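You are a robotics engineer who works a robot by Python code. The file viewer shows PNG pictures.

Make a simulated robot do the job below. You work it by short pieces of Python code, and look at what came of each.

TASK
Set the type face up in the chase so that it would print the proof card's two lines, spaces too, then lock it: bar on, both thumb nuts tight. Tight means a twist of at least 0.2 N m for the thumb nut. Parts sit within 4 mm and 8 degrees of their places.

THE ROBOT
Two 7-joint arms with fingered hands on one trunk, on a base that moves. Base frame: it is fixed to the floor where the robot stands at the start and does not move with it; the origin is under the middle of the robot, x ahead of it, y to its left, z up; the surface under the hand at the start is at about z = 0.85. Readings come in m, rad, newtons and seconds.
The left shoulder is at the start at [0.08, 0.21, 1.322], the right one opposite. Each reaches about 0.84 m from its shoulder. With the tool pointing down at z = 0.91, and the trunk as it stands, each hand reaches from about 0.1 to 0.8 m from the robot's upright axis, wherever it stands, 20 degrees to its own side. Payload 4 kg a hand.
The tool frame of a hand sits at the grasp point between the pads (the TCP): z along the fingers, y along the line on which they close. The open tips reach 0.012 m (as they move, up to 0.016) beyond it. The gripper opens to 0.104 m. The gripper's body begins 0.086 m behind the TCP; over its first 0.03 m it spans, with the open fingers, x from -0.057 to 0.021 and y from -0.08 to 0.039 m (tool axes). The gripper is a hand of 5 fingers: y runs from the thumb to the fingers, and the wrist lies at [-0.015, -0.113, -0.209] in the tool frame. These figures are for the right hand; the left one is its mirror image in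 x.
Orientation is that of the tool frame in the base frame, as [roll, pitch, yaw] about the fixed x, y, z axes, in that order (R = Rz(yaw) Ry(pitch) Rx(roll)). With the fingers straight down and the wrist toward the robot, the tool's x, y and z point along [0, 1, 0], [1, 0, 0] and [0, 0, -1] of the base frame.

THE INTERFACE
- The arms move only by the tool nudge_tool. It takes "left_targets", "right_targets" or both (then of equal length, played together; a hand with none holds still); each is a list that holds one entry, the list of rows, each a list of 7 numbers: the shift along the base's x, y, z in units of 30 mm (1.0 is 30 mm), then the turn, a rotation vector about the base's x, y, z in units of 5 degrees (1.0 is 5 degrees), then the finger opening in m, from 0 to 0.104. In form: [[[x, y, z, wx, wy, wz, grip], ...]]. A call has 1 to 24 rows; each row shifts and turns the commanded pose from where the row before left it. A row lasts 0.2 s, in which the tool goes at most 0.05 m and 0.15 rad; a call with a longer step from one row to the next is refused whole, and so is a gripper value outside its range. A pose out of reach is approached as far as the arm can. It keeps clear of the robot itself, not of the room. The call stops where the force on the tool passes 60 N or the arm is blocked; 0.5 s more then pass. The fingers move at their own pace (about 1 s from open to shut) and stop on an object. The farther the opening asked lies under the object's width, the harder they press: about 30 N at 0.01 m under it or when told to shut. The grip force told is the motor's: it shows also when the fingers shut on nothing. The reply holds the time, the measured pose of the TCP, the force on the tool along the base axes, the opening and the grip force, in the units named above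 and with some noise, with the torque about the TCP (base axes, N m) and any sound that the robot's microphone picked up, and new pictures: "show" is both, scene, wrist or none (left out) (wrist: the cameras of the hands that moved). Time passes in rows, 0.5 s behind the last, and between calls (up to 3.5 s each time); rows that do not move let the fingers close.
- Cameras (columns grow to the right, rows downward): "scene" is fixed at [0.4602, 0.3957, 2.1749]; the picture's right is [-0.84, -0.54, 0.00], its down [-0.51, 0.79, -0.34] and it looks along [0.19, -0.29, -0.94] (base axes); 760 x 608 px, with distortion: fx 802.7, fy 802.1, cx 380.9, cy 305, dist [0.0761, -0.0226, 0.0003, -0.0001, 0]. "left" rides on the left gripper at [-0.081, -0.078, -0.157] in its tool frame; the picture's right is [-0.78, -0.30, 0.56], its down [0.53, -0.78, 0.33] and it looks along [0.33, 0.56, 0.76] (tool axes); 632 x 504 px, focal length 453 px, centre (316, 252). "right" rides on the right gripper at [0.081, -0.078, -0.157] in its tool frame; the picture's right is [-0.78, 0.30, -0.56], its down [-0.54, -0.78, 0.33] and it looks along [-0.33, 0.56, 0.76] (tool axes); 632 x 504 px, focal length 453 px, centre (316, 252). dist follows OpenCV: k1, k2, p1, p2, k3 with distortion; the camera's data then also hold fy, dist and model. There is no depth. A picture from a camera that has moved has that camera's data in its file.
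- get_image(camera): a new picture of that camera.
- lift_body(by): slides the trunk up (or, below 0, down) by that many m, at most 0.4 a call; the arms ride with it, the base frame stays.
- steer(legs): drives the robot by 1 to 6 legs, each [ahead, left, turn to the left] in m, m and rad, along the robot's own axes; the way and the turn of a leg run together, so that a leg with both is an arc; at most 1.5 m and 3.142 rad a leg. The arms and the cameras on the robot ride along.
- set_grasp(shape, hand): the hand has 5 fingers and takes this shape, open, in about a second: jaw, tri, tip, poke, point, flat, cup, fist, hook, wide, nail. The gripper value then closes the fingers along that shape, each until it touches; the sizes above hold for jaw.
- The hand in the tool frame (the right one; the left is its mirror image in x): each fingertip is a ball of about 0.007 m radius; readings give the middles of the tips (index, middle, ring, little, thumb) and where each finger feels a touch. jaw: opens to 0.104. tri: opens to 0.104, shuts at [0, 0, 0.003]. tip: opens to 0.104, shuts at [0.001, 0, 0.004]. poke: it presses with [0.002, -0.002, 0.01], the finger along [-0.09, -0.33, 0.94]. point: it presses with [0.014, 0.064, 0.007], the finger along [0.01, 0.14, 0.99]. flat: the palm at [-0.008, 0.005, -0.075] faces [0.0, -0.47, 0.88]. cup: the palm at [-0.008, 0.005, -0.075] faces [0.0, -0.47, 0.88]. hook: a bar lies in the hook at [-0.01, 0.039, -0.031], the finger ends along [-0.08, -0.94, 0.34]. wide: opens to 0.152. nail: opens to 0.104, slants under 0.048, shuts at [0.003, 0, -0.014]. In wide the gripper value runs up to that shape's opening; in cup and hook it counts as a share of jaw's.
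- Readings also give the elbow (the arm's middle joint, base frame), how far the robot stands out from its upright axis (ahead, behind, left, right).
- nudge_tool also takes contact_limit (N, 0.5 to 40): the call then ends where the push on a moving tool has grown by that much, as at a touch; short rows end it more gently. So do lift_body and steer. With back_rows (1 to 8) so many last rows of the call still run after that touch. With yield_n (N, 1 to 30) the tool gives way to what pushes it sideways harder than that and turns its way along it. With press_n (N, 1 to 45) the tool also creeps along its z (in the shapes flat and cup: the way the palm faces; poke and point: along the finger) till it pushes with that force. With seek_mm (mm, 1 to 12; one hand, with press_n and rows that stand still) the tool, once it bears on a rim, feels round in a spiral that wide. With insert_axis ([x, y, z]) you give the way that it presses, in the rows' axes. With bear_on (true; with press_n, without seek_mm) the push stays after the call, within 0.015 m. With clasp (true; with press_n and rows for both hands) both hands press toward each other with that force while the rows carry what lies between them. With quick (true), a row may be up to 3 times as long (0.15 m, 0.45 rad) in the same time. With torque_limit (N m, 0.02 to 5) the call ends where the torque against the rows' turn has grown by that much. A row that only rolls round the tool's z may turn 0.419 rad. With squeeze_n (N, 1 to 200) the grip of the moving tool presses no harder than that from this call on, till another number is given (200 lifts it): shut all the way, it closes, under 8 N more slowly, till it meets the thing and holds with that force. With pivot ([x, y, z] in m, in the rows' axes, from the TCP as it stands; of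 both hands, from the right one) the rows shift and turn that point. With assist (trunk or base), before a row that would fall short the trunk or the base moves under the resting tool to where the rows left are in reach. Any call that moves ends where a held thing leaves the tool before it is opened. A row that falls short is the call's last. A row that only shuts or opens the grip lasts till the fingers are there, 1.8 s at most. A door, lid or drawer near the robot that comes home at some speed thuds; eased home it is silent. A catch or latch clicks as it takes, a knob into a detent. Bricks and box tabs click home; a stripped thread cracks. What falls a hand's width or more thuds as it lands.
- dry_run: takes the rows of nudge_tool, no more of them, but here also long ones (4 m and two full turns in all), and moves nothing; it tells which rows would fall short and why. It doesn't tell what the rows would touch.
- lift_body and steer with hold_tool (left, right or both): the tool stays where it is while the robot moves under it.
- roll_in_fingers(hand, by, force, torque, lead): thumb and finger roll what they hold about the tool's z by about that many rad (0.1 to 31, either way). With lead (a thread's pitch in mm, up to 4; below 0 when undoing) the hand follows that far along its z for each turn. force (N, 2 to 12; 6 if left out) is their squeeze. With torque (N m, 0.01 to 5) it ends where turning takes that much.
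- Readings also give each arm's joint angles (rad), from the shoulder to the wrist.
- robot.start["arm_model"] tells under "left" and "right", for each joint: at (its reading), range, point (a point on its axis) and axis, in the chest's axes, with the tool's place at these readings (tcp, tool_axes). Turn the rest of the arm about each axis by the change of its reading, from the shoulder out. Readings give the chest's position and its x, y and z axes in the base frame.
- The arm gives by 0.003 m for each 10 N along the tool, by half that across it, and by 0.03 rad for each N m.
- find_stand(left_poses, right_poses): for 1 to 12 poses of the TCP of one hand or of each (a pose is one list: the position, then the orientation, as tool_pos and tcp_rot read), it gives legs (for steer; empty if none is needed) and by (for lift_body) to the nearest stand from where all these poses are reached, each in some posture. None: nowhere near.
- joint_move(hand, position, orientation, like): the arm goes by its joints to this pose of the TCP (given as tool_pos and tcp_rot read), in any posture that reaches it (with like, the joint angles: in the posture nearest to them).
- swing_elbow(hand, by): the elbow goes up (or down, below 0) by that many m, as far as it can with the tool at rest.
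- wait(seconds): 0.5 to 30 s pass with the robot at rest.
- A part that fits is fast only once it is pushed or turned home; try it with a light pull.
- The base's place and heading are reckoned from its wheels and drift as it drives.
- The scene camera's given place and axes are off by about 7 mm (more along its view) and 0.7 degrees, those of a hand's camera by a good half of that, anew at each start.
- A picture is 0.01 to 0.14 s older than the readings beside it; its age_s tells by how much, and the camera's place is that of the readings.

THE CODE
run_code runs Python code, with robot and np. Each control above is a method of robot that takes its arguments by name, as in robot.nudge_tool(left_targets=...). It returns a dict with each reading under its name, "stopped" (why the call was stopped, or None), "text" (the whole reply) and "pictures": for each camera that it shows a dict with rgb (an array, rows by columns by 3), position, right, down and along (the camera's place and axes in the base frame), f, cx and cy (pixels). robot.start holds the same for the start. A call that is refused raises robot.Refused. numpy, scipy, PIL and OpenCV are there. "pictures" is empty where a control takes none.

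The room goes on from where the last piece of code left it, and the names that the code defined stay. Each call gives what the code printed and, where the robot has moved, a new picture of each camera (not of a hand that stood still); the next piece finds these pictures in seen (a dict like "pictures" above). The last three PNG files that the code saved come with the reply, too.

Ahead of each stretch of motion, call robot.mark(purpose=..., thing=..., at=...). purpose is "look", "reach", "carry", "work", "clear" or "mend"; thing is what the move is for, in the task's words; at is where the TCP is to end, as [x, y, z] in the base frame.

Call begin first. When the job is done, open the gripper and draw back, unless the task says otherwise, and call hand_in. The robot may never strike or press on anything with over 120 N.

Request:
begin()

```text
The code runs in /workdir/runs/start0.
t: 0.0
left_tool_pos: [0.5045, 0.2251, 1.0741]
left_tcp_rot: [-3.14, 0.001, 1.57]
left_wrist_force: [-1.1, -0.1, 0.2]
left_moment: [-0.02, 0.01, 0.02]
left_gripper_width: 0.1037
left_gripper_force: 0.1
left_shape: jaw
left_fingertips: [[-0.0055, 0.0591, 0.003], [0.0118, 0.0592, 0.004], [0.0273, 0.0607, 0.0003], [0.0426, 0.0575, -0.0189], [-0.0002, -0.0588, 0.0018]]
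left_joint angles: [0.115, 0.49, -0.019, 1.918, 0.068, -1.763, -0.059]
left_elbow: [0.2057, 0.225, 1.0501]
right_tool_pos: [0.4883, -0.2247, 1.141]
right_tcp_rot: [3.14, -0.002, 1.569]
right_wrist_force: [0.0, 0.7, -0.3]
right_moment: [0.0, -0.01, 0.0]
right_gripper_width: 0.1037
right_gripper_force: 0.1
right_shape: jaw
right_fingertips: [[0.0059, 0.0579, 0.0026], [-0.0115, 0.0593, 0.0038], [-0.0281, 0.0584, -0.0002], [-0.0433, 0.0567, -0.0189], [0.0001, -0.0587, 0.0026]]
right_joint angles: [0.182, 0.675, -0.091, 1.99, 0.124, -2.012, 0.0]
right_elbow: [0.2477, -0.243, 1.0756]
trunk travel left (down, up): [-0.697, 0.143]
robot x, y, heading: [-0.0038, -0.0002, -0.004]
stands out: [0.581, 0.27, 0.288, 0.293]
chest position: [0.0029, -0.0005, 1.3225]
chest axes: [[1.0, 0.0, -0.0025], [0.0, 1.0, 0.0], [0.0025, 0.0, 1.0]]
at 0 s; pictures: scene, right, left
```

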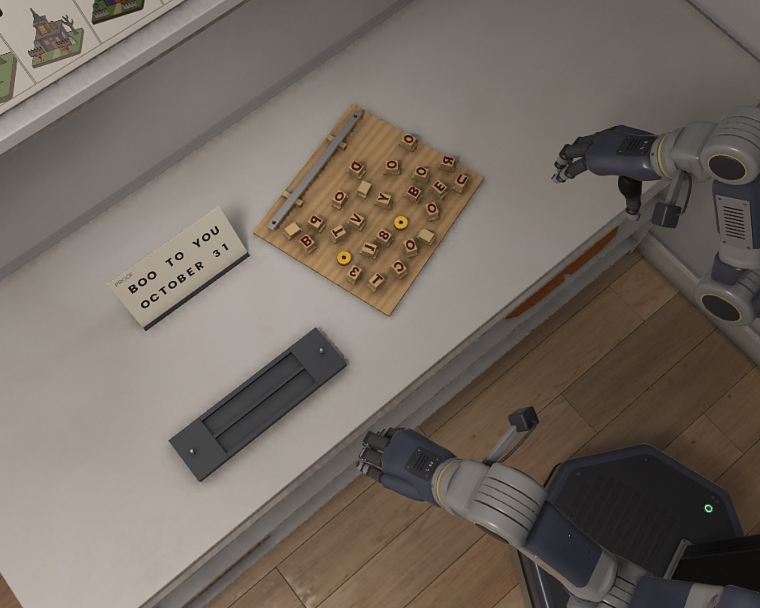

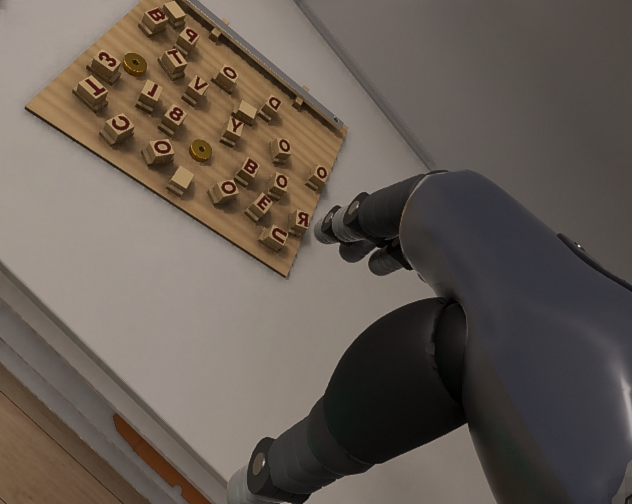

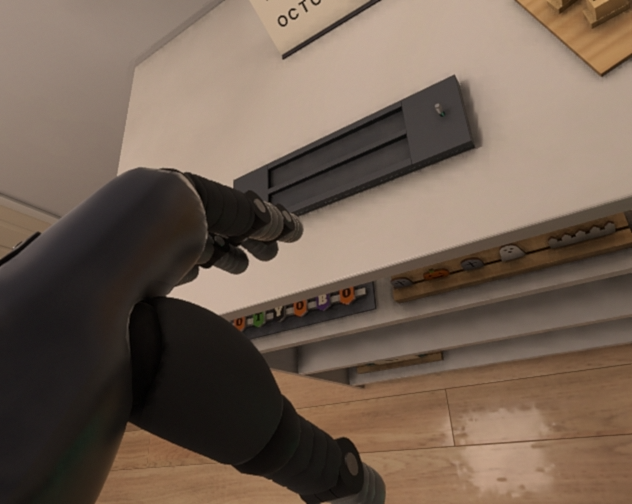

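```python
import cv2, pickle
from PIL import Image
print(robot.start.keys())
P=robot.start['pictures']
for k,v in P.items():
    print(k,{a:(b if a!='rgb' else b.shape) for a,b in v.items()})
print(robot.start['arm_model'])
def crop(img,box,s,name):
    im=Image.fromarray(img).crop(box); im=im.resize((im.width*s,im.height*s),Image.LANCZOS); im.save(name)
crop(P['scene']['rgb'],(240,90,500,330),5,'a.png')
crop(P['right']['rgb'],(10,0,370,290),4,'b.png')
crop(P['scene']['rgb'],(90,190,370,500),4,'c.png')
print([m for m in dir(robot) if not m.startswith('_')])
```

```text
dict_keys(['stopped', 'text', 't', 'left_tool_pos', 'left_tcp_rot', 'left_wrist_force', 'left_moment', 'left_gripper_width', 'left_gripper_force', 'left_shape', 'left_fingertips', 'left_joint angles', 'left_elbow', 'right_tool_pos', 'right_tcp_rot', 'right_wrist_force', 'right_moment', 'right_gripper_width', 'right_gripper_force', 'right_shape', 'right_fingertips', 'right_joint angles', 'right_elbow', 'trunk travel left (down, up)', 'robot x, y, heading', 'stands out', 'chest position', 'chest axes', 'pictures', 'arm_model'])
scene {'position': array([0.4602, 0.3957, 2.1749]), 'right': array([-0.8422, -0.5391,  0.    ]), 'down': array([-0.506 ,  0.7905, -0.345 ]), 'along': array([ 0.186 , -0.2905, -0.9386]), 'f': 802.7, 'cx': 380.9, 'cy': 305.0, 'fy': 802.1, 'dist': array([ 0.0761, -0.0226,  0.0003, -0.0001,  0.    ]), 'model': 'radial', 'age_s': 0.091, 'rgb': (608, 760, 3)}
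right {'position': array([ 0.4087, -0.143 ,  1.2985]), 'right': array([ 0.2949, -0.7777,  0.5552]), 'down': array([-0.7774, -0.5331, -0.3337]), 'along': array([ 0.5555, -0.3333, -0.7618]), 'f': 453.3, 'cx': 316.0, 'cy': 252.0, 'age_s': 0.034, 'rgb': (504, 632, 3)}
left {'position': array([0.4279, 0.1441, 1.2319]), 'right': array([-0.2964, -0.7761, -0.5566]), 'down': array([-0.7763,  0.5353, -0.3328]), 'along': array([ 0.5562,  0.3335, -0.7611]), 'f': 453.3, 'cx': 316.0, 'cy': 252.0, 'age_s': 0.018, 'rgb': (504, 632, 3)}
{'left': {'at': [0.11484, 0.49096, -0.02007, 1.91777, 0.06824, -1.76296, -0.05864], 'range': [[-1.8675, 1.8675], [-1.15192, 2.16421], [-2.56563, 2.56563], [0.03491, 2.56563], [-2.86234, 2.86234], [-2.00713, 2.00713], [-3.00197, 3.00197]], 'point': [[0.0765, 0.2101, 0.0703], [0.0767, 0.21, 0.0003], [0.119, 0.2149, -0.079], [0.2003, 0.2246, -0.2734], [0.2493, 0.2286, -0.1885], [0.3849, 0.2404, -0.0366], [0.4273, 0.2403, -0.0923]], 'axis': [[-0.0025, 0.0, 1.0], [0.1145, -0.9934, 0.0003], [-0.4706, -0.054, 0.8807], [0.097, -0.9952, -0.0092], [-0.6647, -0.0579, -0.7449], [0.0462, -0.9983, 0.0364], [-0.6051, 0.001, 0.7962]], 'slides': [False, False, False, False, False, False, False], 'tcp': [0.4992, 0.2252, -0.2453], 'tool_axes': [[0.0004, 1.0, -0.0009], [1.0, -0.0004, 0.0041], [0.0041, -0.0009, -1.0]]}, 'right': {'at': [0.18186, 0.67579, -0.09041, 1.98968, 0.12444, -2.01254, 0.00052], 'range': [[-1.8675, 1.8675], [-1.15192, 2.16421], [-2.56563, 2.56563], [0.03491, 2.56563], [-2.86234, 2.86234], [-2.00713, 2.00713], [-3.00197, 3.00197]], 'point': [[0.0765, -0.2099, 0.0703], [0.0767, -0.21, 0.0003], [0.1322, -0.2201, -0.0698], [0.2462, -0.2429, -0.2458], [0.2728, -0.2405, -0.1514], [0.3668, -0.2408, 0.0296], [0.4092, -0.2408, -0.0261]], 'axis': [[0.0025, 0.0, -1.0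], [-0.1809, -0.9835, -0.0004], [0.6172, -0.1132, -0.7786], [-0.1111, -0.9922, 0.0562], [0.4605, -0.0013, 0.8876], [-0.001, -1.0, -0.0009], [0.6055, 0.0002, -0.7958]], 'slides': [False, False, False, False, False, False, False], 'tcp': [0.4812, -0.2257, -0.179], 'tool_axes': [[0.0014, 1.0, 0.0013], [1.0, -0.0014, 0.0046], [0.0046, 0.0013, -1.0]]}}
['Refused', 'start']
at 0 s; pictures: a.png, b.png, c.png
```

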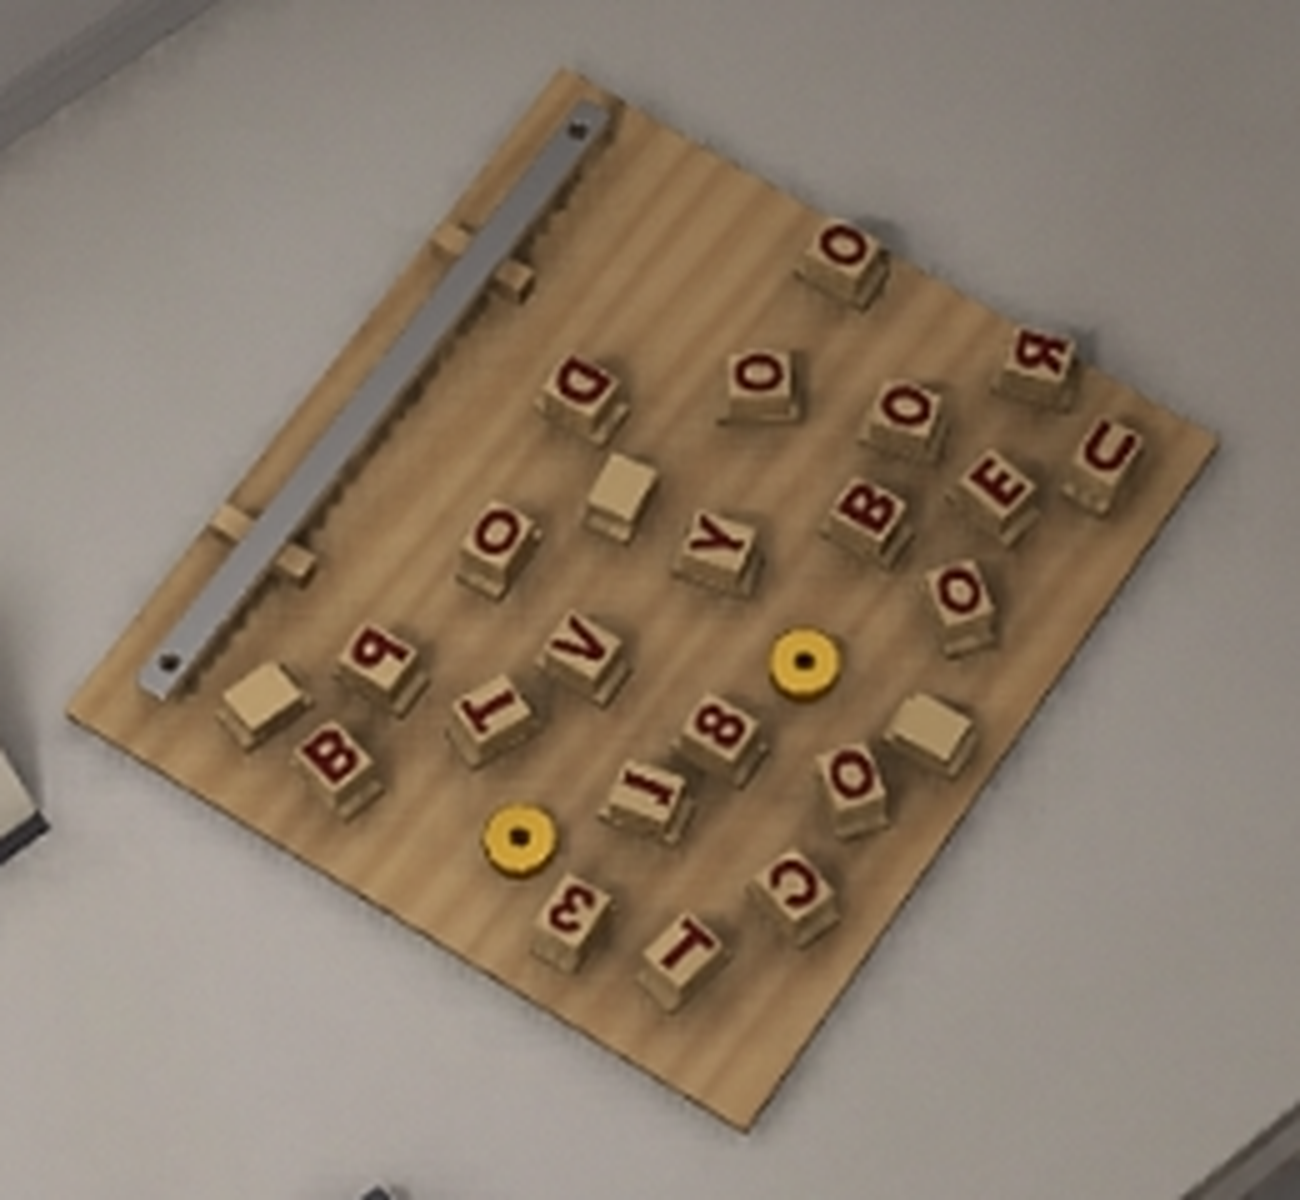

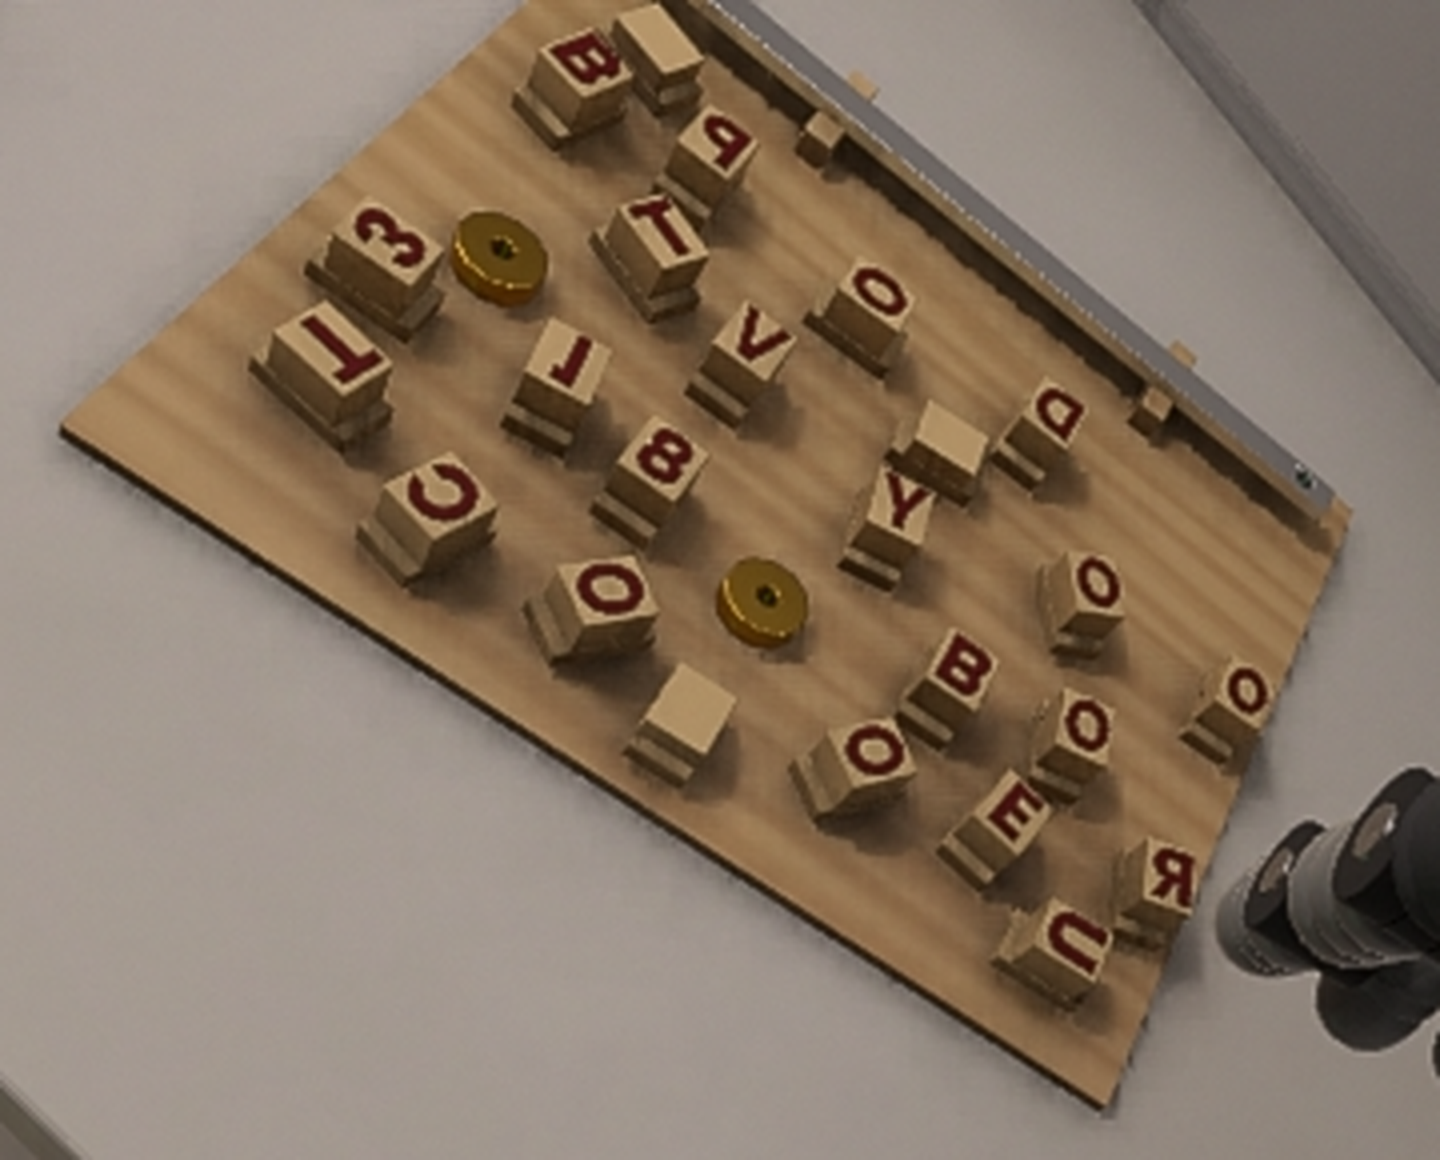

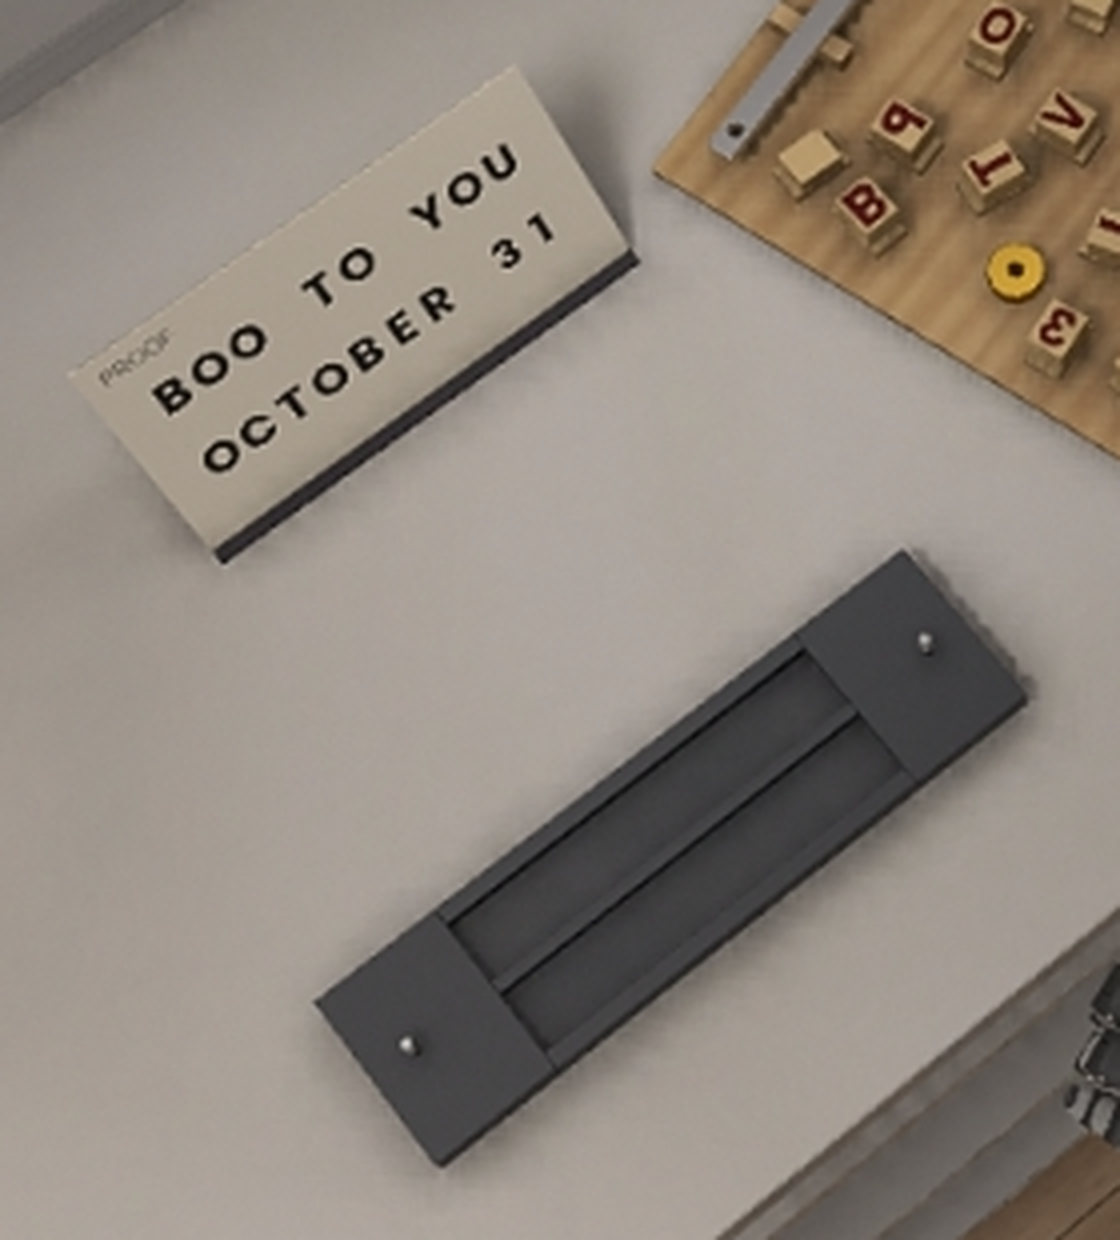

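```python
from scipy.spatial.transform import Rotation as Rot
def grab(cam,n=1):
    ims=[];c=None
    for i in range(n):
        r=robot.get_image(camera=cam)
        c=r['pictures'][cam] if 'pictures' in r else r
        ims.append(c['rgb'].astype(np.float32))
    c=dict(c); c['rgb']=np.clip(np.mean(ims,0)+.5,0,255).astype(np.uint8); c['fl']=np.mean(ims,0)
    return c
def camR(c):
    R=np.array([c['right'],c['down'],c['along']],float)
    u,s,vt=np.linalg.svd(R); return u@vt
def proj(c,X):
    X=np.asarray(X,float); p=(X-c['position'])@camR(c).T
    x=p[...,0]/p[...,2]; y=p[...,1]/p[...,2]
    if 'dist' in c:
        k1,k2,p1,p2,k3=c['dist']; r2=x*x+y*y; g=1+k1*r2+k2*r2*r2+k3*r2**3
        x,y=x*g+2*p1*x*y+p2*(r2+2*x*x), y*g+p1*(r2+2*y*y)+2*p2*x*y
    return np.stack([c['f']*x+c['cx'],c.get('fy',c['f'])*y+c['cy']],-1)
def ray(c,uv):
    uv=np.asarray(uv,float).reshape(-1,1,2)
    K=np.array([[c['f'],0,c['cx']],[0,c.get('fy',c['f']),c['cy']],[0,0,1]])
    n=cv2.undistortPoints(uv,K,np.array(c.get('dist',np.zeros(5)),float)).reshape(-1,2)
    d=np.c_[n,np.ones(len(n))]@camR(c)
    return d/np.linalg.norm(d,axis=1,keepdims=True)
def onz(c,uv,z):
    d=ray(c,uv); t=(z-c['position'][2])/d[:,2]
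    return c['position']+d*t[:,None]
def tri(obs):
    A=np.zeros((3,3));b=np.zeros(3)
    for c,uv in obs:
        d=ray(c,uv)[0]; M=np.eye(3)-np.outer(d,d); A+=M; b+=M@c['position']
    X=np.linalg.solve(A,b)
    return X,[np.round(proj(c,X)-uv,1) for c,uv in obs]
def top(c,x0,x1,y0,y1,z,res,name=None,grid=0.05,gain=1):
    xs=np.arange(x1,x0,-res); ys=np.arange(y1,y0,-res)
    X=np.stack(list(np.meshgrid(xs,ys,indexing='ij'))+[np.full((len(xs),len(ys)),z)],-1)
    uv=proj(c,X).astype(np.float32)
    im=cv2.remap(c.get('fl',c['rgb']).astype(np.float32),uv[...,0],uv[...,1],cv2.INTER_CUBIC)
    im=np.ascontiguousarray(np.clip(im*gain,0,255).astype(np.uint8))
    if grid:
        for x in np.arange(np.ceil(x0/grid)*grid,x1,grid):
            r=int(round((x1-x)/res)); cv2.line(im,(0,r),(12,r),(0,255,255),1); cv2.putText(im,'%.3f'%x,(14,r+4),0,0.4,(0,255,255),1)
        for y in np.arange(np.ceil(y0/grid)*grid,y1,grid):
            q=int(round((y1-y)/res)); cv2.line(im,(q,0),(q,12),(0,255,255),1); cv2.putText(im,'%.3f'%y,(q-18,24),0,0.4,(0,255,255),1)
    if name: Image.fromarray(im).save(name)
    return im
S0=grab('scene',12); R0=grab('right',12); L0=grab('left',12)
print(R0['position'],L0['position'])
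top(S0,0.45,0.98,-0.28,0.50,0.85,0.0005,'a.png')
crop(R0['rgb'],(10,0,370,290),4,'b.png')
crop(np.clip(L0['fl']*1.8,0,255).astype(np.uint8),(220,50,500,240),5,'c.png')
```

```text
[ 0.4087 -0.143   1.2985] [0.4279 0.1441 1.2319]
at 0 s; pictures: a.png, b.png, c.png
```

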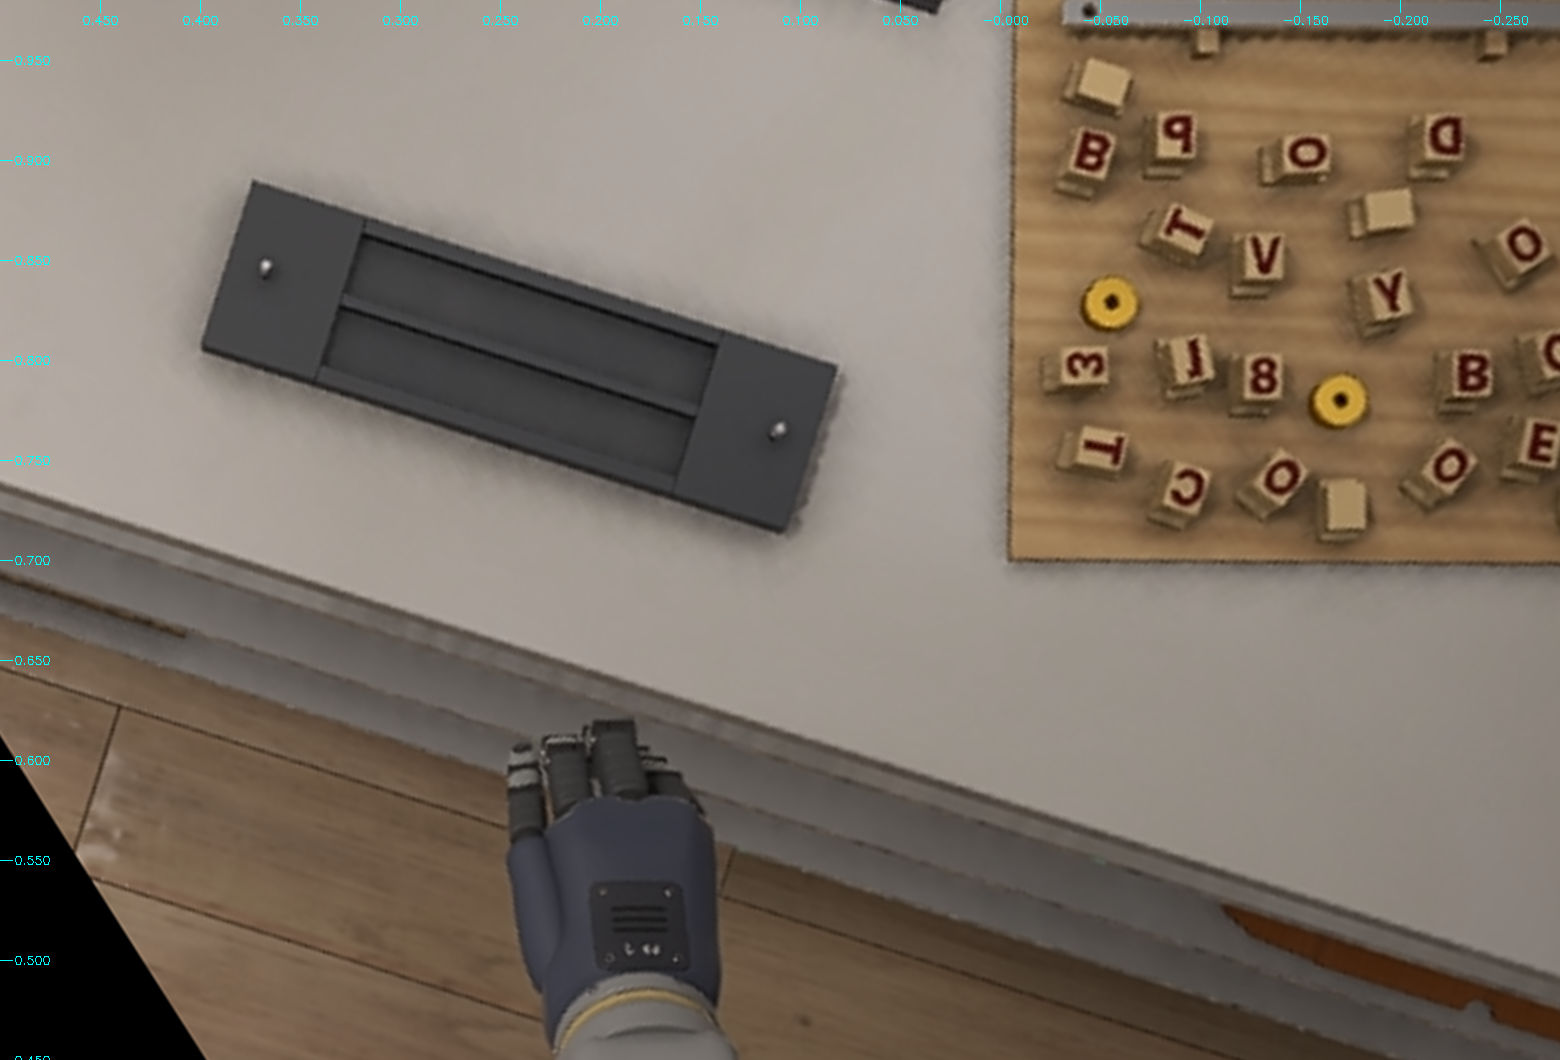

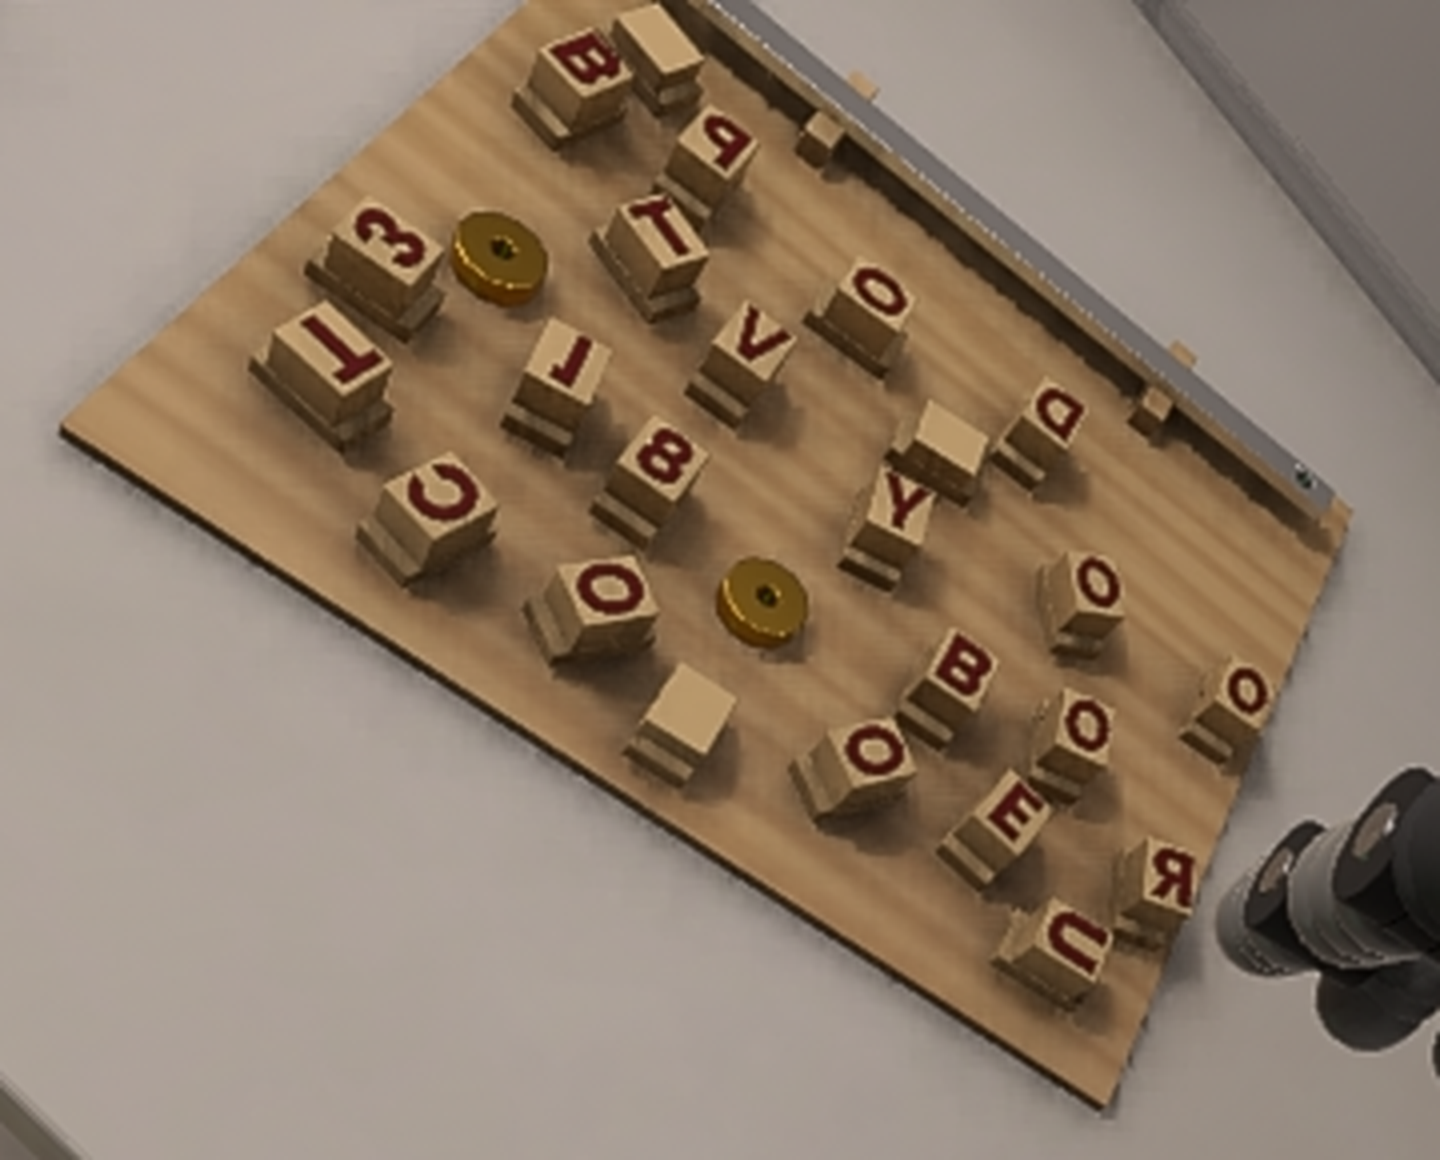

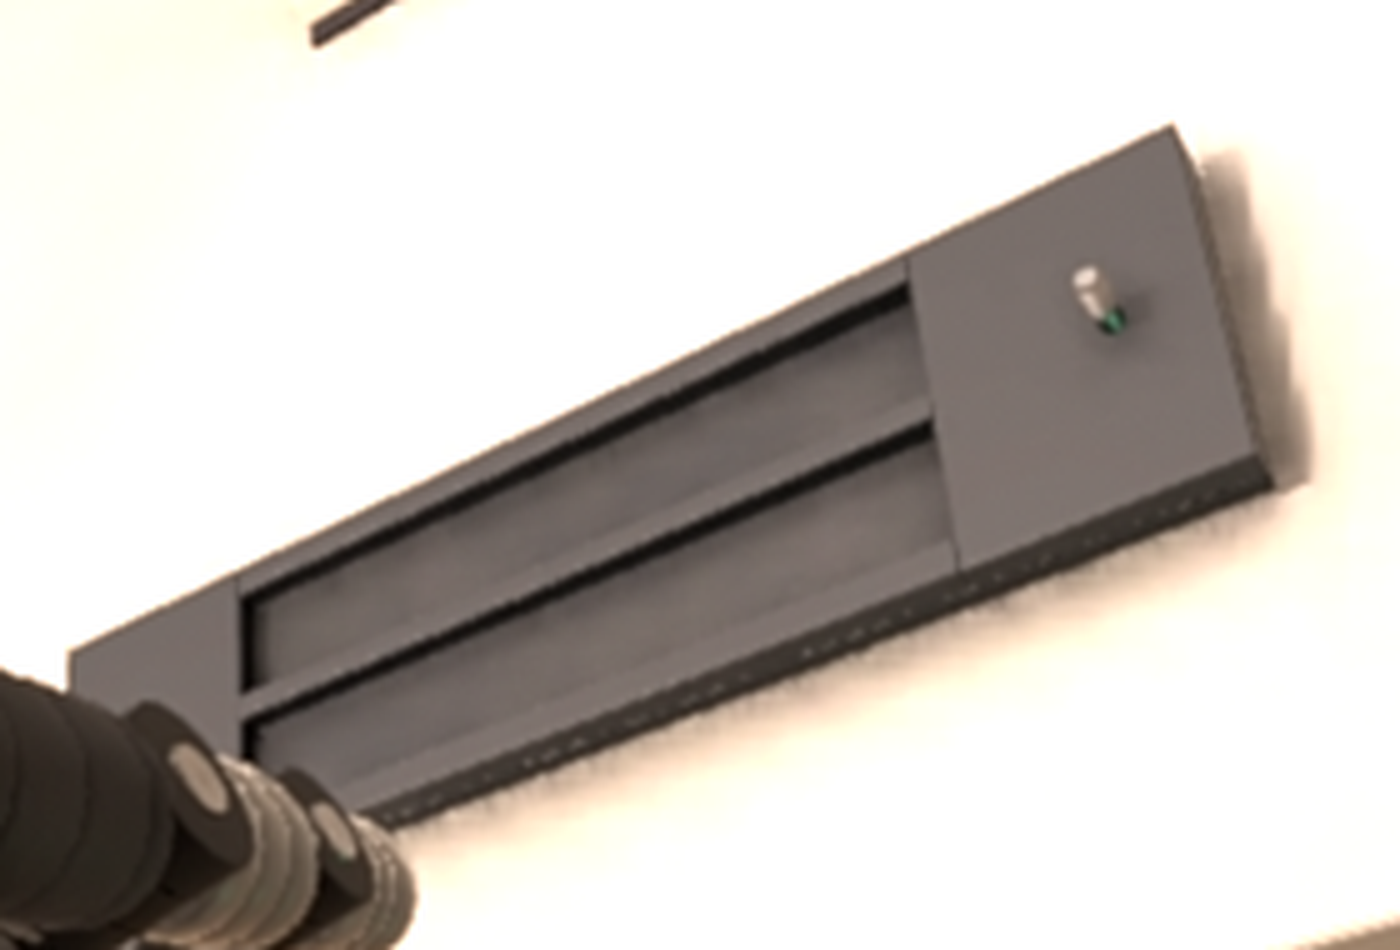

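```python
import time, os
print(os.cpu_count())
def b4(u,v): return np.array([10+(u+.5)/4-.5,(v+.5)/4-.5])
def a5(u,v): return np.array([240+(u+.5)/5-.5,90+(v+.5)/5-.5])
def c4(u,v): return np.array([90+(u+.5)/4-.5,190+(v+.5)/4-.5])
def l5(u,v): return np.array([220+(u+.5)/5-.5,50+(v+.5)/5-.5])
for n,s,r in [('tray NL',(748,1130),(62,428)),('tray NR',(1218,438),(1103,1103)),('nut1',(520,837),(503,248)),('nut2',(804,661),(766,596)),('O',(852,775),(611,587)),('O2',(958,590),(875,749)),('O3',(497,530),(880,292)),('O4',(843,244),(1247,691)),('sp',(935,727),(690,710)),('sp2',(623,486),(950,439)),('barhole',(577,131),(1304,475))]:
    print(n,*tri([(S0,a5(*s)),(R0,b4(*r))]))
for n,s,l in [('FR',(903,549),(1171,126)),('NR',(1026,696),(1255,452)),('FL',(316,1001),(70,653)),('stud',(926,636),(1086,278)),('j1',(796,635),(908,260)),('j2',(918,779),(958,568)),('j3',(440,913),(238,577))]:
    print(n,*tri([(S0,c4(*s)),(L0,l5(*l))]))
top(R0,0.68,1.0,-0.34,0.02,0.873,0.00025,'a.png',gain=1.3)
top(S0,0.68,1.0,-0.34,0.02,0.873,0.00025,'b.png',gain=1.3)
top(L0,0.68,0.92,0.05,0.42,0.86,0.00025,'c.png',gain=1.5)
```

```text
2
tray NL [0.69082711 0.00136097 0.85167651] [array([2.2, 5.5]), array([11.1, -3.2])]
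tray NR [ 0.69798796 -0.32921817  0.83248175] [array([-1. ,  5.5]), array([8.2, 0.1])]
nut1 [ 0.8187798 -0.0443795  0.8579619] [array([1. , 5.9]), array([ 9.4, -1.3])]
nut2 [ 0.77233885 -0.1587198   0.85374649] [array([0.3, 5.9]), array([ 9.1, -1.1])]
O [ 0.72927594 -0.12311392  0.87221786] [array([0.9, 5.8]), array([ 9.6, -1.8])]
O2 [ 0.73817483 -0.20730918  0.86655213] [array([-0. ,  5.8]), array([ 8.9, -0.9])]
O3 [ 0.89139168 -0.13611191  0.86823054] [array([-0.1,  6.2]), array([ 8.6, -0.3])]
O4 [ 0.8540622  -0.30977665  0.85986461] [array([-1.4,  5.3]), array([7.1, 0.7])]
sp [ 0.71608082 -0.15818388  0.86359021] [array([0.7, 5.9]), array([ 9.6, -1.8])]
sp2 [ 0.86582867 -0.17977693  0.85954641] [array([-0.4,  6. ]), array([ 8.3, -0.3])]
barhole [ 0.96551981 -0.29734493  0.85894379] [array([-1.4,  5.3]), array([6.6, 0.7])]
FR [0.79561183 0.08634587 0.85140961] [array([-1.1,  2.5]), array([ 3.1, -3.9])]
NR [0.71386929 0.11212484 0.85038334] [array([-0.8,  2.4]), array([ 2.8, -3.9])]
FL [0.88171638 0.37828727 0.86043992] [array([0.1, 4. ]), array([ 1.5, -4.6])]
stud [0.76052327 0.11789094 0.8685605 ] [array([-1.,  3.]), array([ 3.3, -4.7])]
j1 [0.81113145 0.14414193 0.85281663] [array([-0.9,  3. ]), array([ 2.8, -4.4])]
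j2 [0.7297525  0.16935748 0.85634174] [array([-0.6,  3.4]), array([ 2.9, -5.2])]
j3 [0.86169699 0.32257007 0.86101682] [array([-0.1,  3.8]), array([ 1.7, -4.6])]
at 0 s; pictures: a.png, b.png, c.png
```

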